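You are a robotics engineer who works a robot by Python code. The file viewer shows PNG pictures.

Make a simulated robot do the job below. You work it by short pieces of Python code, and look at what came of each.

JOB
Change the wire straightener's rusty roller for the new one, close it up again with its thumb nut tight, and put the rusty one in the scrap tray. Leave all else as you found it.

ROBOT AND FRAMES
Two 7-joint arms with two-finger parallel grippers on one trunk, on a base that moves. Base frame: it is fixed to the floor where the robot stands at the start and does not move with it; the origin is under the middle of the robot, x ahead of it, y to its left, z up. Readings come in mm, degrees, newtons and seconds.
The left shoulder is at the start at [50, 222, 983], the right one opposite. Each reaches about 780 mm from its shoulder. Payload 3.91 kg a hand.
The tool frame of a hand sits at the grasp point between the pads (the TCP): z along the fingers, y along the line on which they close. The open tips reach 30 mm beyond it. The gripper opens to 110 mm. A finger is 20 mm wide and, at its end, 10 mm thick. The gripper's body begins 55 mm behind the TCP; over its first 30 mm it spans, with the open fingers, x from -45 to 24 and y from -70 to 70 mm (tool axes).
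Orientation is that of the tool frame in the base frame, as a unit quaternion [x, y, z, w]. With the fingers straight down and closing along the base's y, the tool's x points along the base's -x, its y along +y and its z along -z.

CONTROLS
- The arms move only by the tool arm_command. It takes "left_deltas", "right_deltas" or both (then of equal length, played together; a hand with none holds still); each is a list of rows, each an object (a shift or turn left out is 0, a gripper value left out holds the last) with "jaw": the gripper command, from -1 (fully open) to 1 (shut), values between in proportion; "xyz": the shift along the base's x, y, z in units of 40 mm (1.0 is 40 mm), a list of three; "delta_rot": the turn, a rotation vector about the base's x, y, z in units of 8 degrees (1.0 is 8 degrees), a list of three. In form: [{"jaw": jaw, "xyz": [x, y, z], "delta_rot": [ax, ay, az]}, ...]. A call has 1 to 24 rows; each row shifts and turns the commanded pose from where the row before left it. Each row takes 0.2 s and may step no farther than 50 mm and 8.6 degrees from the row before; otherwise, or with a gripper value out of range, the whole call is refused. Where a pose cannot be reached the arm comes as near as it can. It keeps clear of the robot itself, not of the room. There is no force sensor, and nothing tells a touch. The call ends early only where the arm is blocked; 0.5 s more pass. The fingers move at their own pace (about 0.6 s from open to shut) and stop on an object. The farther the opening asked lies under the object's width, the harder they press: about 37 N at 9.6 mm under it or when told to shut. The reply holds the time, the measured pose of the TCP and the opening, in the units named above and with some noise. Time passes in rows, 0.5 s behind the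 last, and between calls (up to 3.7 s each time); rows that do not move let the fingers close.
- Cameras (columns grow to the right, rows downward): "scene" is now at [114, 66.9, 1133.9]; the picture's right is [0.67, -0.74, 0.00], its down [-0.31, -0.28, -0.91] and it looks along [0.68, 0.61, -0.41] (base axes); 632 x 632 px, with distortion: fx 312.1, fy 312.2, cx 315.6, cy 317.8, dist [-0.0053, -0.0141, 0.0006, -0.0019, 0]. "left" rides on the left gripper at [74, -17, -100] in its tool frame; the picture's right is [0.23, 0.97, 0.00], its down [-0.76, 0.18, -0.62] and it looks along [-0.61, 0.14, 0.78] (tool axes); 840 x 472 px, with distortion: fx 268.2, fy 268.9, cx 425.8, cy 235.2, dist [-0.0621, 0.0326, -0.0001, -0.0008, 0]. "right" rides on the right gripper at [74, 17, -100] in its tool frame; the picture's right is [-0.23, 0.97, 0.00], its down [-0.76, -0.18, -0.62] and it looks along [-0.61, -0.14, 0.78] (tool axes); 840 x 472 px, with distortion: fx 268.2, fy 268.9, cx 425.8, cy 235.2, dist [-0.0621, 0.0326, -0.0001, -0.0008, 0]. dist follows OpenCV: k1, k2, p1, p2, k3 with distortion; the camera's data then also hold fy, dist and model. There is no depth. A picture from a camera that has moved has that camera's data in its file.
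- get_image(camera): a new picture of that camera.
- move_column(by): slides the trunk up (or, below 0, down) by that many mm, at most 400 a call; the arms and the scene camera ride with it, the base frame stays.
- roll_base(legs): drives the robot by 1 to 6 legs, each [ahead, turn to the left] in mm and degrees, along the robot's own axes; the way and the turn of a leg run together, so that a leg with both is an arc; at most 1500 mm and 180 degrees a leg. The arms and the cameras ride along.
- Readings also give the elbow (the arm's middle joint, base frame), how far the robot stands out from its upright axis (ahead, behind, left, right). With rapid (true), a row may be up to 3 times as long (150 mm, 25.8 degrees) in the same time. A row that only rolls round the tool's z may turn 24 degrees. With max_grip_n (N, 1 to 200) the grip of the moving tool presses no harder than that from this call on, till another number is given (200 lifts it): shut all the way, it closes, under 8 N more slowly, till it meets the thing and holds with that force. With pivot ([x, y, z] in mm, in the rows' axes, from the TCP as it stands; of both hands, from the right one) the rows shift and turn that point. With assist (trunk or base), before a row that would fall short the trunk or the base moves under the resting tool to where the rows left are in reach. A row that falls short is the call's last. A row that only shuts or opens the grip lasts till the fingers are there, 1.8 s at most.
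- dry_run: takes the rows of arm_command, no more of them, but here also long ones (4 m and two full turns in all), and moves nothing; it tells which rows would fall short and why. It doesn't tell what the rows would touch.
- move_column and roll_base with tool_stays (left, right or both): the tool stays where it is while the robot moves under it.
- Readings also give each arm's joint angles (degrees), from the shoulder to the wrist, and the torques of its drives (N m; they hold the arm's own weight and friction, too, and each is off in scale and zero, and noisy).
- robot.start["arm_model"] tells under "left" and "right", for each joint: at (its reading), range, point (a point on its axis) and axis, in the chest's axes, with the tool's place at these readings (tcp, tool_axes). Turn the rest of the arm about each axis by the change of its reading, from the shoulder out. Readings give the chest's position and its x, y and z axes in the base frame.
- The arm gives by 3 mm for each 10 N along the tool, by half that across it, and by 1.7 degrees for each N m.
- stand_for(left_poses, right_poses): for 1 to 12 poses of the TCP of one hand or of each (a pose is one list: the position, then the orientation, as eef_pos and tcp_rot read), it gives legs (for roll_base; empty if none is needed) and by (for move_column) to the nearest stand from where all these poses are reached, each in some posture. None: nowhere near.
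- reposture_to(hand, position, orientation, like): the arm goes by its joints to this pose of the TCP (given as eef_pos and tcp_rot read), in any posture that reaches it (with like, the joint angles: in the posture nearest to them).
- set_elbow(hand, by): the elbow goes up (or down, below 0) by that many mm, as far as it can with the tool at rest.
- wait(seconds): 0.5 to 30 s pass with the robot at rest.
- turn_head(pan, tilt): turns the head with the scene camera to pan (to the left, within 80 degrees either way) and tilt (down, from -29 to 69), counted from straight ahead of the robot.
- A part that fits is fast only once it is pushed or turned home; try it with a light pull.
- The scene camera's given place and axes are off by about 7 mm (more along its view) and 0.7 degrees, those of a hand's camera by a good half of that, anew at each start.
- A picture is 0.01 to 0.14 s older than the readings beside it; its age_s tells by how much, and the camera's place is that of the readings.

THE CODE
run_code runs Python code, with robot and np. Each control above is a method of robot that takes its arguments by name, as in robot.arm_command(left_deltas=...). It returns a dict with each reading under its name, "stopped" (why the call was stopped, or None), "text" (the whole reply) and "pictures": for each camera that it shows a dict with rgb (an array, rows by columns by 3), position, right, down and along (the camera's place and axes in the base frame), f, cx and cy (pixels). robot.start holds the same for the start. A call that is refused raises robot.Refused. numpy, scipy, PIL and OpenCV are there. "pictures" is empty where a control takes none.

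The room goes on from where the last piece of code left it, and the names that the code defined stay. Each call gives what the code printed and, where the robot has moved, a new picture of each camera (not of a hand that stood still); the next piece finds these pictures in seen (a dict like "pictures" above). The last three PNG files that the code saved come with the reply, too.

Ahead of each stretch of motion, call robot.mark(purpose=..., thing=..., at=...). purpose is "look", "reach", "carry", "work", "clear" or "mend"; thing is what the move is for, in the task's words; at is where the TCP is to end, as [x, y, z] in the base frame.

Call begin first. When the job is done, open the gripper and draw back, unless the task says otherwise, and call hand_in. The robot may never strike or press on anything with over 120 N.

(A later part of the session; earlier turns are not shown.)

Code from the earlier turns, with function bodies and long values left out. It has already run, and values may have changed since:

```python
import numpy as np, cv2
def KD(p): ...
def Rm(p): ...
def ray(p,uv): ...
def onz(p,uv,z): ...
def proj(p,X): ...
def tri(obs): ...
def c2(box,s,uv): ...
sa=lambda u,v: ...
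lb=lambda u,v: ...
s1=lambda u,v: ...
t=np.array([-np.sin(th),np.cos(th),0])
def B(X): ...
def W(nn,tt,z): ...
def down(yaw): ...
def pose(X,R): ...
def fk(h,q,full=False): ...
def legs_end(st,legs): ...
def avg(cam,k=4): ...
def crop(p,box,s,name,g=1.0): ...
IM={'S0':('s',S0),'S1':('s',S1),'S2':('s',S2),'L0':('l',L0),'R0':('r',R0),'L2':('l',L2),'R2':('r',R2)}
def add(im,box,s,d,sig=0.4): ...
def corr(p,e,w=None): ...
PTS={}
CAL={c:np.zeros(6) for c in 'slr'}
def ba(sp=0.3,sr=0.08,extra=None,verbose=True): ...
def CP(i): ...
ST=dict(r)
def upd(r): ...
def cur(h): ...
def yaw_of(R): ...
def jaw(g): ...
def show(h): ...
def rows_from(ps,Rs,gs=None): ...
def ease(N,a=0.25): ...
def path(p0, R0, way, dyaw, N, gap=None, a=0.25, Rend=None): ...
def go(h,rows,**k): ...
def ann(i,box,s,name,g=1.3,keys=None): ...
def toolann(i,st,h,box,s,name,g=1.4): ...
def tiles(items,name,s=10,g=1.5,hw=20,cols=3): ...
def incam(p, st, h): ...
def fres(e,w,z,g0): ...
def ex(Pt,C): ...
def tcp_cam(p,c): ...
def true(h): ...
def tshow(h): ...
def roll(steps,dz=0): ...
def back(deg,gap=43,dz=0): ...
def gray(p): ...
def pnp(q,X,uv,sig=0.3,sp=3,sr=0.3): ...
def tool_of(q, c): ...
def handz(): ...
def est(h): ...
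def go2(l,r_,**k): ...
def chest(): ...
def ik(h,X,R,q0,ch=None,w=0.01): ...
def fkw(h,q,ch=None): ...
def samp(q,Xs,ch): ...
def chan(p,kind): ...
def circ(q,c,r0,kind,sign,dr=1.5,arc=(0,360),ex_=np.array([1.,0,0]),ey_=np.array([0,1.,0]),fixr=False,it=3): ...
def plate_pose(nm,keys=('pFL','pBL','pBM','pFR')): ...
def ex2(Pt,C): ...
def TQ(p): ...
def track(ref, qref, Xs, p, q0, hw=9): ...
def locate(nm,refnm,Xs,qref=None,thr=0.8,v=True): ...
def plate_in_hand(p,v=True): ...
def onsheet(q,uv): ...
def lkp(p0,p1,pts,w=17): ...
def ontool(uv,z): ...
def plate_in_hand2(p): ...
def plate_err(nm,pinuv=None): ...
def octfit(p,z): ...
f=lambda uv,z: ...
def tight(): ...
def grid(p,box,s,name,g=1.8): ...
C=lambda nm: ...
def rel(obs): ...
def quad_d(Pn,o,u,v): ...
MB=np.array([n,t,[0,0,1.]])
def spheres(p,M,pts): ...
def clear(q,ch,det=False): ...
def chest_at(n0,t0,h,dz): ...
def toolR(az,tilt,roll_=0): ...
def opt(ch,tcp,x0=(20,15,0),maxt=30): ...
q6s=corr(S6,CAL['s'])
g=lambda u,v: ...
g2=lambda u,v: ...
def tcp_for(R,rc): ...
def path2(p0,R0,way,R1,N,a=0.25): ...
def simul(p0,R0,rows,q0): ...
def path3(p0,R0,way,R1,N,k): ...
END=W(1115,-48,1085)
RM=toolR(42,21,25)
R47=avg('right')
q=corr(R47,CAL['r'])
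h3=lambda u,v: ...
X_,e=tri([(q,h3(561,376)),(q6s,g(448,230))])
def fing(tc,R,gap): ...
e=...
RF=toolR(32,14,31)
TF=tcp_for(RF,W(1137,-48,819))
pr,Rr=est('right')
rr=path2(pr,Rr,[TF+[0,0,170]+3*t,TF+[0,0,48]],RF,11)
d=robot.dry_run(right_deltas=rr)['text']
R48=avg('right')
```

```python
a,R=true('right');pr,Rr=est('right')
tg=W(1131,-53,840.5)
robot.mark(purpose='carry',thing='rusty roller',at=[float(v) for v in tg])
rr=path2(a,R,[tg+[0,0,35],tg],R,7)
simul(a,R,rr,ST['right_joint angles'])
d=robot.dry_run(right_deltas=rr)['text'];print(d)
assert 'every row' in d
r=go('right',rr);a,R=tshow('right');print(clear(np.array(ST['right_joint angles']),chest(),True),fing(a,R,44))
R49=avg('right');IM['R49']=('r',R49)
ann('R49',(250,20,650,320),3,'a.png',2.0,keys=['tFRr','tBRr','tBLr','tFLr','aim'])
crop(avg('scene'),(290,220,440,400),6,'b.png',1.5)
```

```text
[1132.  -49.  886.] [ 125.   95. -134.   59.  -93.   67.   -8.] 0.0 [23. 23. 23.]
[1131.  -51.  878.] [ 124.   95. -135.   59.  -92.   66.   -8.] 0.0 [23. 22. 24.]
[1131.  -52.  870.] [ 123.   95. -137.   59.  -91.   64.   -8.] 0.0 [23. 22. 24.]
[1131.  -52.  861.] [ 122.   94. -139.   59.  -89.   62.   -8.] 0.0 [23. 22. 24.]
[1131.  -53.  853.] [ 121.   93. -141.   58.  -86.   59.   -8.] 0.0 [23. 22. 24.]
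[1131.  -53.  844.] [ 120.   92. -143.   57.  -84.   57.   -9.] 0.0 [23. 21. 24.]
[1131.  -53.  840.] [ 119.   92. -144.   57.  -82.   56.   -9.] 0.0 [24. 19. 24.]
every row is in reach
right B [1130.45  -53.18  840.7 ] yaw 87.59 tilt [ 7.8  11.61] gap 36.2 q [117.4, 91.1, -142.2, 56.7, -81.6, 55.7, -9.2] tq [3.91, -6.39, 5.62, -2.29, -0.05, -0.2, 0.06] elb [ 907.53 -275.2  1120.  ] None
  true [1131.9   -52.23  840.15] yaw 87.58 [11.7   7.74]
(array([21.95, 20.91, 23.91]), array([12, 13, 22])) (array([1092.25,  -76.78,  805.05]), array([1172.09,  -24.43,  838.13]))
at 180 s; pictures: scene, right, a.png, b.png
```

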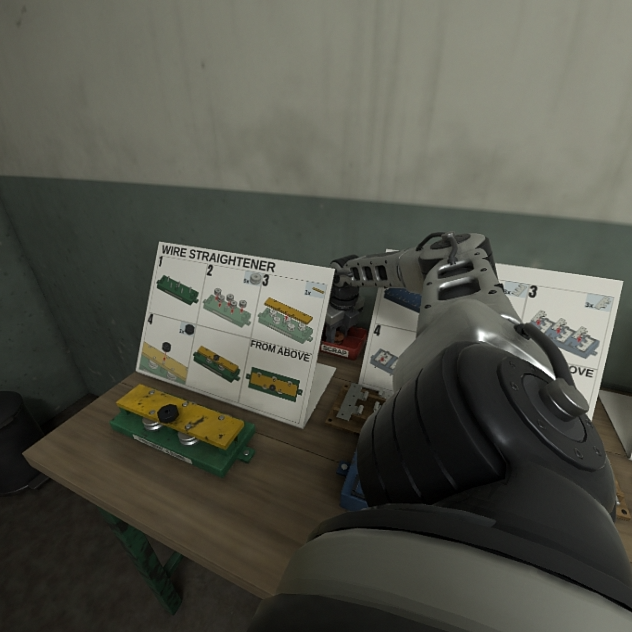

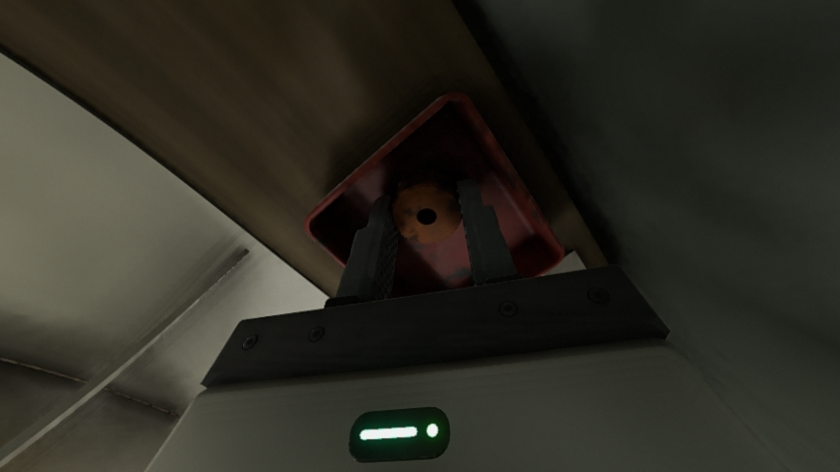

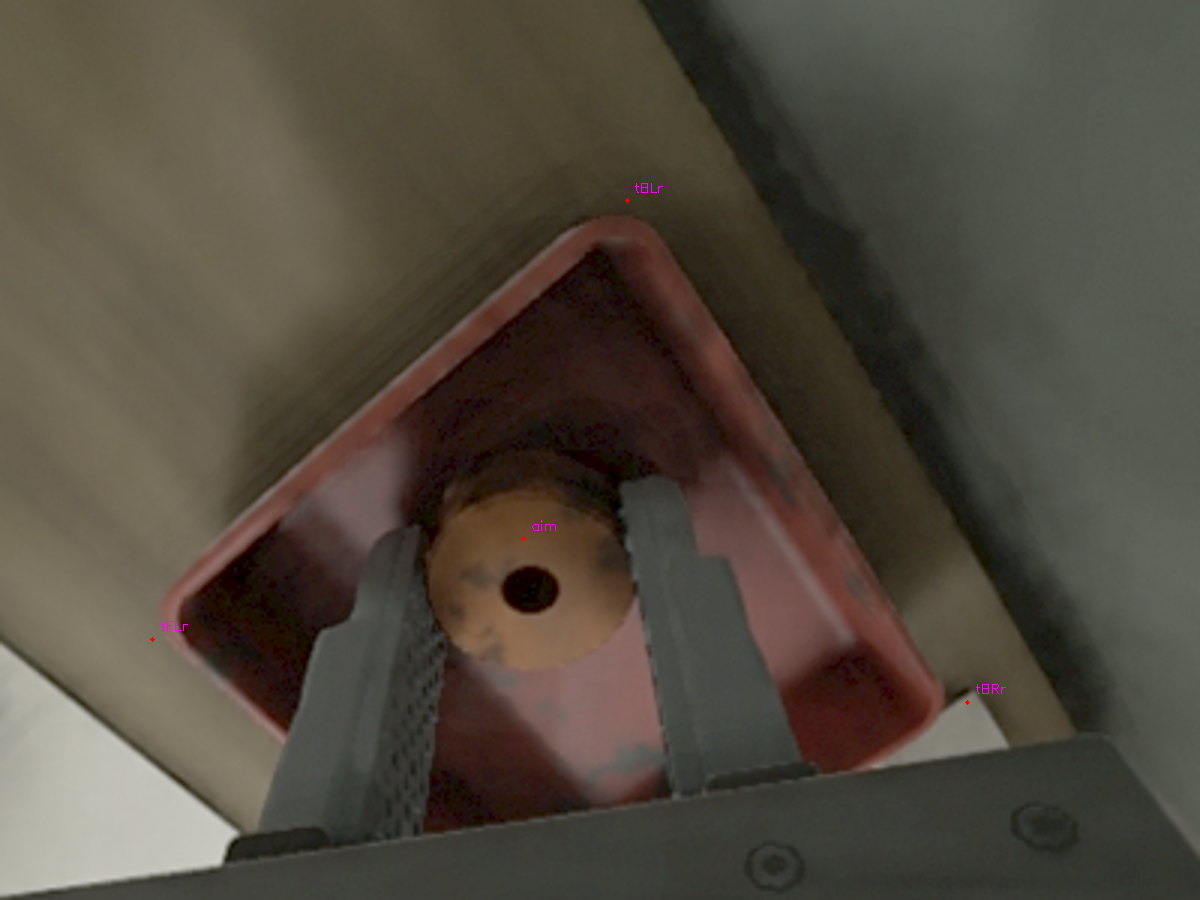

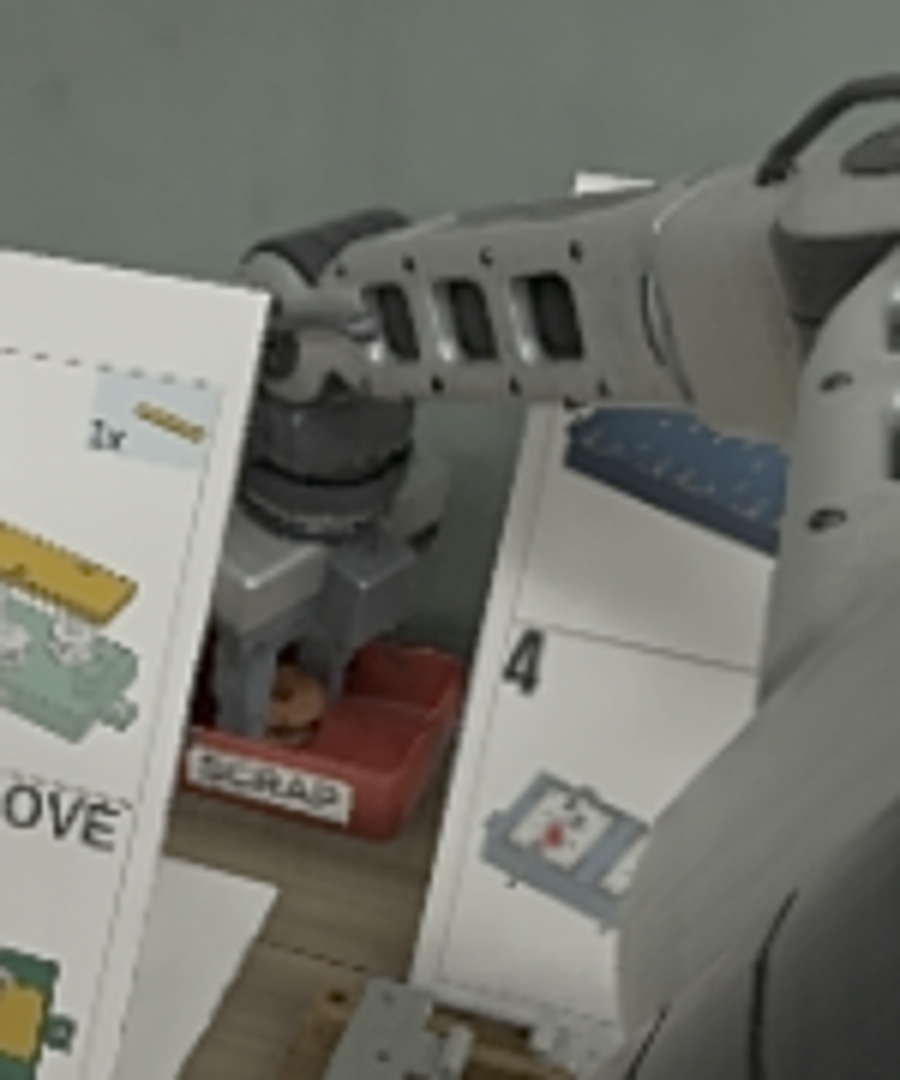

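```python
robot.mark(purpose='clear',thing='rusty roller',at=[float(v) for v in END])
rr=[{'jaw':jaw(45)},{}]+path2(a,R,[a+[0,0,90]+2*t,a+[0,0,190]+4*t,END],RM,13)
simul(a,R,rr,ST['right_joint angles'])
d=robot.dry_run(right_deltas=rr)['text'];print(d)
assert 'every row' in d
r=go('right',rr);a,R=tshow('right')
R50=avg('right');IM['R50']=('r',R50)
ann('R50',(330,90,530,260),6,'a.png',1.7,keys=['tFRr','tBRr','tBLr','tFLr'])
crop(avg('scene'),(290,300,390,400),10,'b.png',1.7)
```

```text
[1132.  -52.  840.] [ 117.   91. -142.   56.  -81.   55.  -10.] 0.0 [23. 19. 23.]
[1132.  -52.  840.] [ 117.   91. -142.   56.  -81.   55.  -10.] 0.0 [23. 19. 23.]
[1132.  -52.  847.] [ 118.   92. -141.   57.  -84.   57.   -9.] 0.0 [23. 21. 23.]
[1132.  -52.  861.] [ 120.   94. -137.   59.  -88.   61.   -9.] 0.0 [24. 22. 23.]
[1132.  -51.  882.] [ 122.   96. -131.   61.  -94.   66.   -8.] 0.0 [26. 19. 23.]
[1132.  -51.  906.] [ 124.   98. -126.   63.  -98.   71.   -9.] 0.0 [31. 19. 24.]
[1131.  -50.  929.] [ 125.   99. -121.   64. -101.   75.   -9.] 0.0 [38. 21. 25.]
[1131.  -50.  952.] [ 126.   99. -117.   65. -104.   79.   -9.] 0.0 [42. 18. 26.]
[1130.  -49.  975.] [ 128.   99. -114.   66. -106.   83.  -10.] 0.0 [36. 19. 27.]
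[1128.  -49.  998.] [ 129.   99. -110.   66. -108.   86.  -11.] 0.0 [36. 23. 29.]
[1127.  -49. 1021.] [ 130.   98. -107.   67. -109.   90.  -11.] 0.0 [40. 30. 31.]
[1124.  -48. 1044.] [ 132.   97. -105.   67. -111.   93.  -12.] 0.0 [45. 43. 34.]
[1120.  -48. 1065.] [ 133.   96. -102.   67. -112.   96.  -12.] 0.0 [54. 59. 38.]
[1117.  -48. 1078.] [ 134.   96. -101.   68. -113.   98.  -12.] 0.0 [61. 70. 41.]
[1115.  -48. 1085.] [ 134.   96. -100.   68. -113.   99.  -12.] 0.0 [65. 72. 43.]
every row is in reach
right B [1114.49  -48.52 1086.6 ] yaw 91.59 tilt [ 8.6  18.34] gap 44.9 q [127.2, 95.6, -94.4, 68.1, -112.3, 98.5, -11.6] tq [2.64, -8.16, 5.35, 0.81, 0.05, -0.32, 0.04] elb [ 906.3  -299.86 1133.  ] None
  true [1114.15  -49.52 1084.92] yaw 91.48 [15.14 13.42]
at 183 s; pictures: scene, right, a.png, b.png
```

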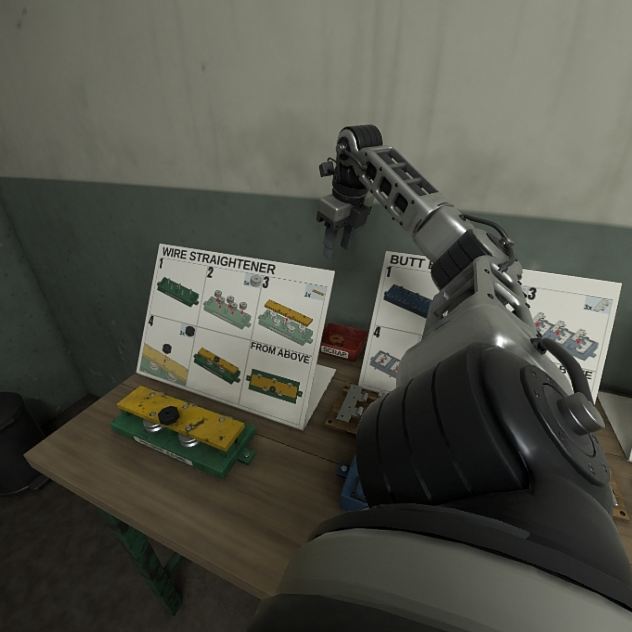

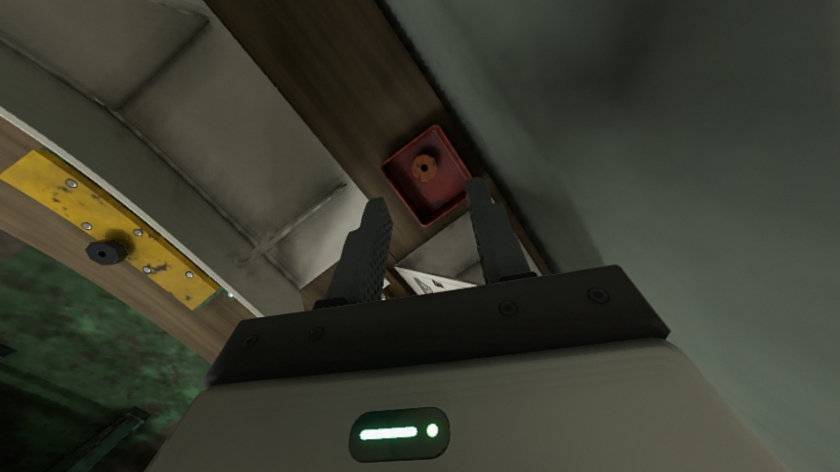

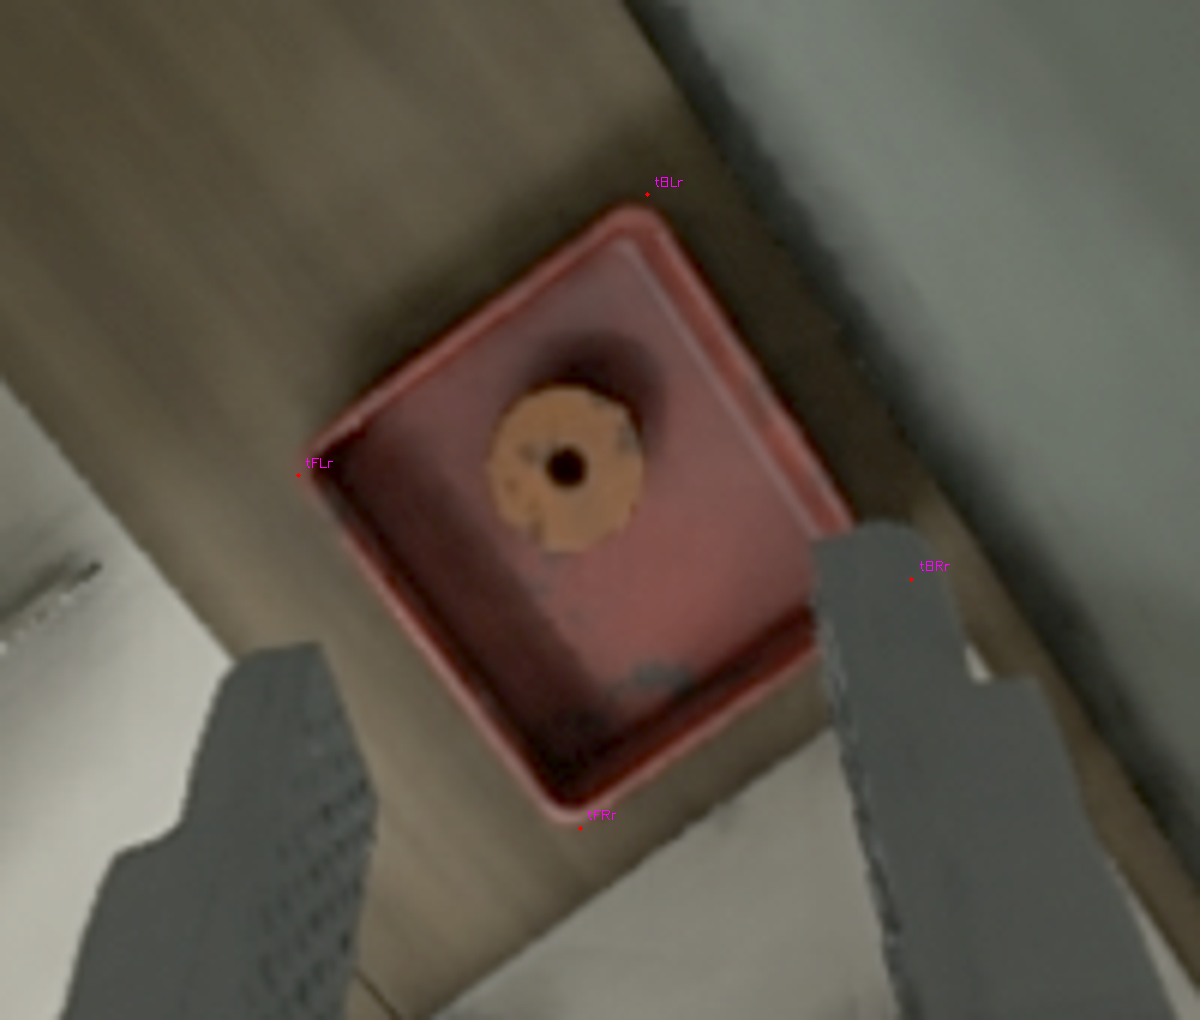

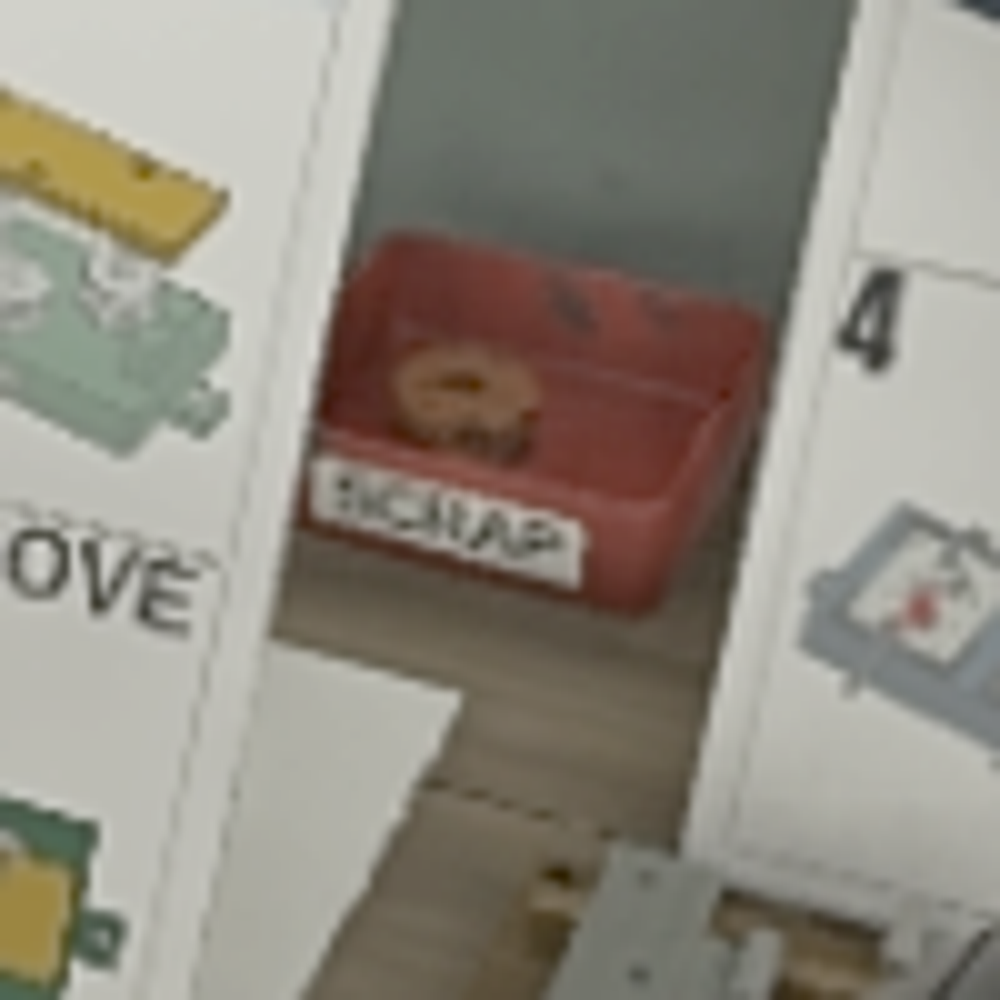

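```python
HOME=W(740,30,1140)
robot.mark(purpose='clear',thing='scrap tray',at=[float(v) for v in HOME])
rr=path2(a,R,[W(1085,55,1185),W(860,95,1160),HOME],down(130),15)
for x in rr[3:]:x['jaw']=-1
simul(a,R,rr,ST['right_joint angles'])
d=robot.dry_run(right_deltas=rr)['text'];print(d)
assert 'every row' in d
r=go('right',rr)
S7=avg('scene');crop(S7,(100,220,420,490),4,'a.png',1.3)
```

```text
[1112.  -42. 1092.] [ 127.   94.  -94.   67. -112.   99.  -12.] 0.0 [70. 80. 46.]
[1105.  -29. 1104.] [ 127.   90.  -94.   64. -111.  100.  -13.] 0.0 [78. 97. 51.]
[1091.   -9. 1120.] [ 127.   86.  -94.   62. -110.  103.  -14.] 0.0 [ 68. 123.  63.]
[1067.   12. 1136.] [ 127.   82.  -94.   62. -108.  105.  -13.] 0.0 [ 54. 154.  84.]
[1037.   29. 1146.] [ 127.   79.  -94.   64. -105.  108.  -11.] 0.0 [ 46. 185. 111.]
[1005.   42. 1153.] [ 126.   78.  -94.   67. -102.  110.   -9.] 0.0 [ 50. 214. 141.]
[ 971.   52. 1157.] [126.  76. -94.  71. -99. 112.  -5.] 0.0 [ 58. 221. 173.]
[ 936.   58. 1158.] [125.  75. -93.  76. -95. 114.  -2.] 0.0 [ 65. 224. 206.]
[ 900.   61. 1158.] [125.  74. -94.  81. -91. 115.   2.] 0.0 [ 84. 227. 240.]
[ 864.   61. 1156.] [127.  73. -96.  86. -86. 115.   6.] 0.0 [109. 231. 263.]
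[ 829.   58. 1152.] [127.  72. -97.  91. -81. 115.  10.] 0.0 [138. 234. 264.]
[ 794.   51. 1148.] [126.  71. -96.  96. -77. 115.  14.] 0.0 [148. 237. 266.]
[ 767.   42. 1144.] [126.  70. -96. 100. -73. 114.  18.] 0.0 [148. 239. 268.]
[ 749.   35. 1141.] [126.  69. -96. 103. -71. 114.  20.] 0.0 [148. 240. 269.]
[ 740.   30. 1140.] [126.  69. -95. 105. -70. 113.  21.] 0.0 [148. 240. 269.]
every row is in reach
right B [ 738.96   32.54 1140.7 ] yaw 130.35 tilt [0.25 0.26] gap 110.0 q [125.5, 68.6, -94.9, 104.3, -69.8, 113.8, 20.9] tq [7.52, -3.26, 5.82, -2.01, 0.18, 0.15, 0.15] elb [ 880.85 -187.6  1208.  ] None
at 187 s; pictures: scene, right, a.png
```

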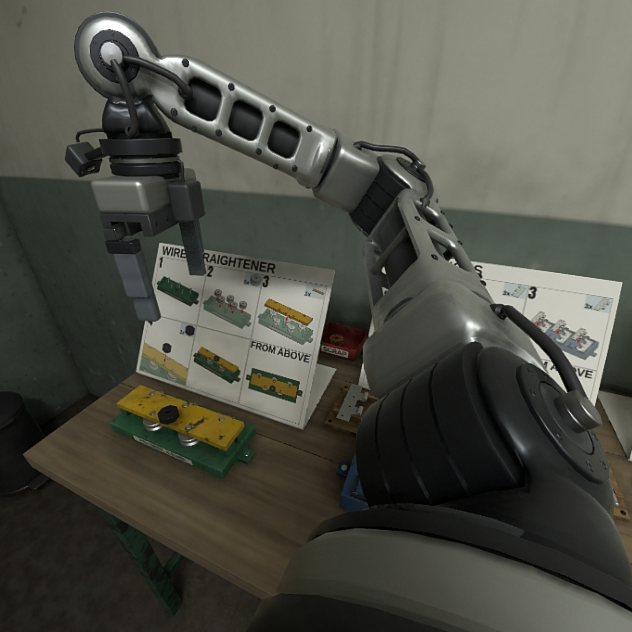

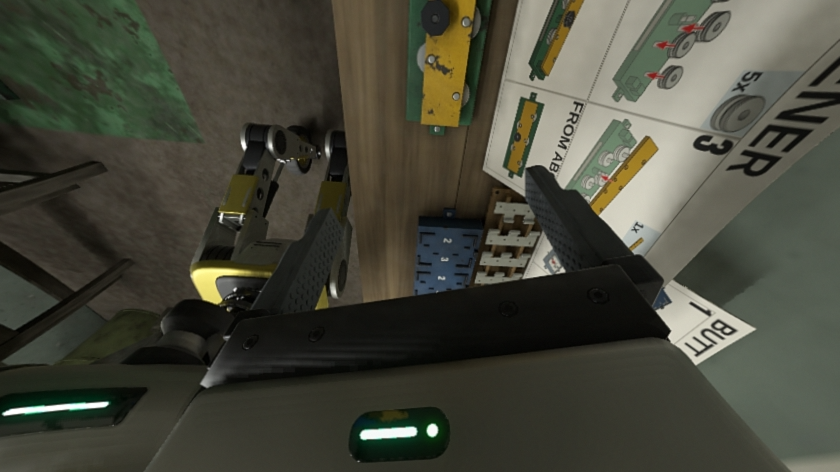

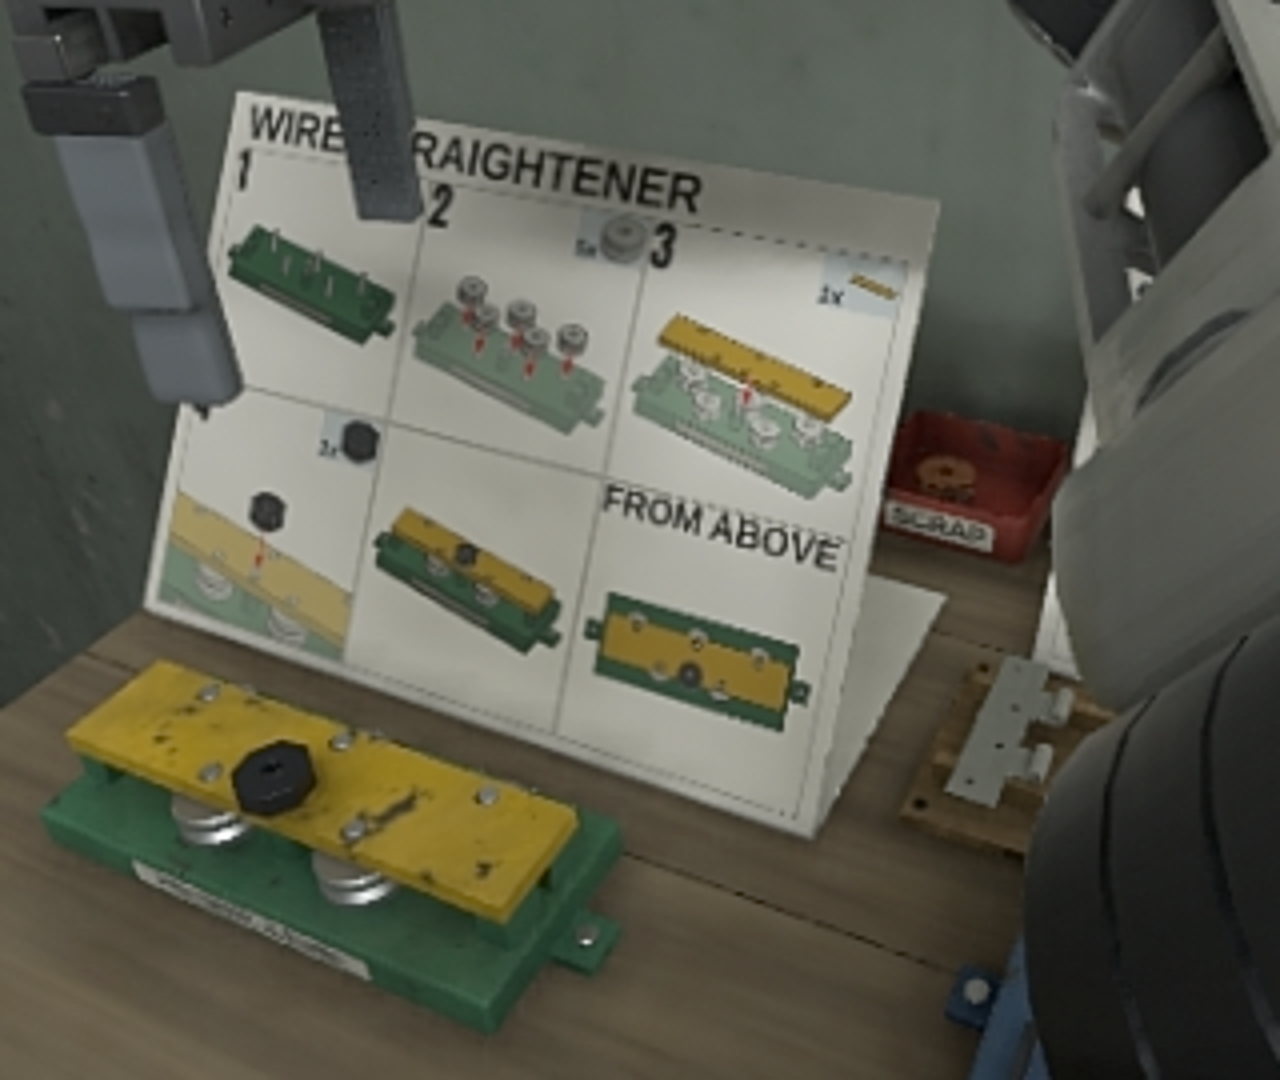

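Request:
hand_in()

```text
Handed in.
```

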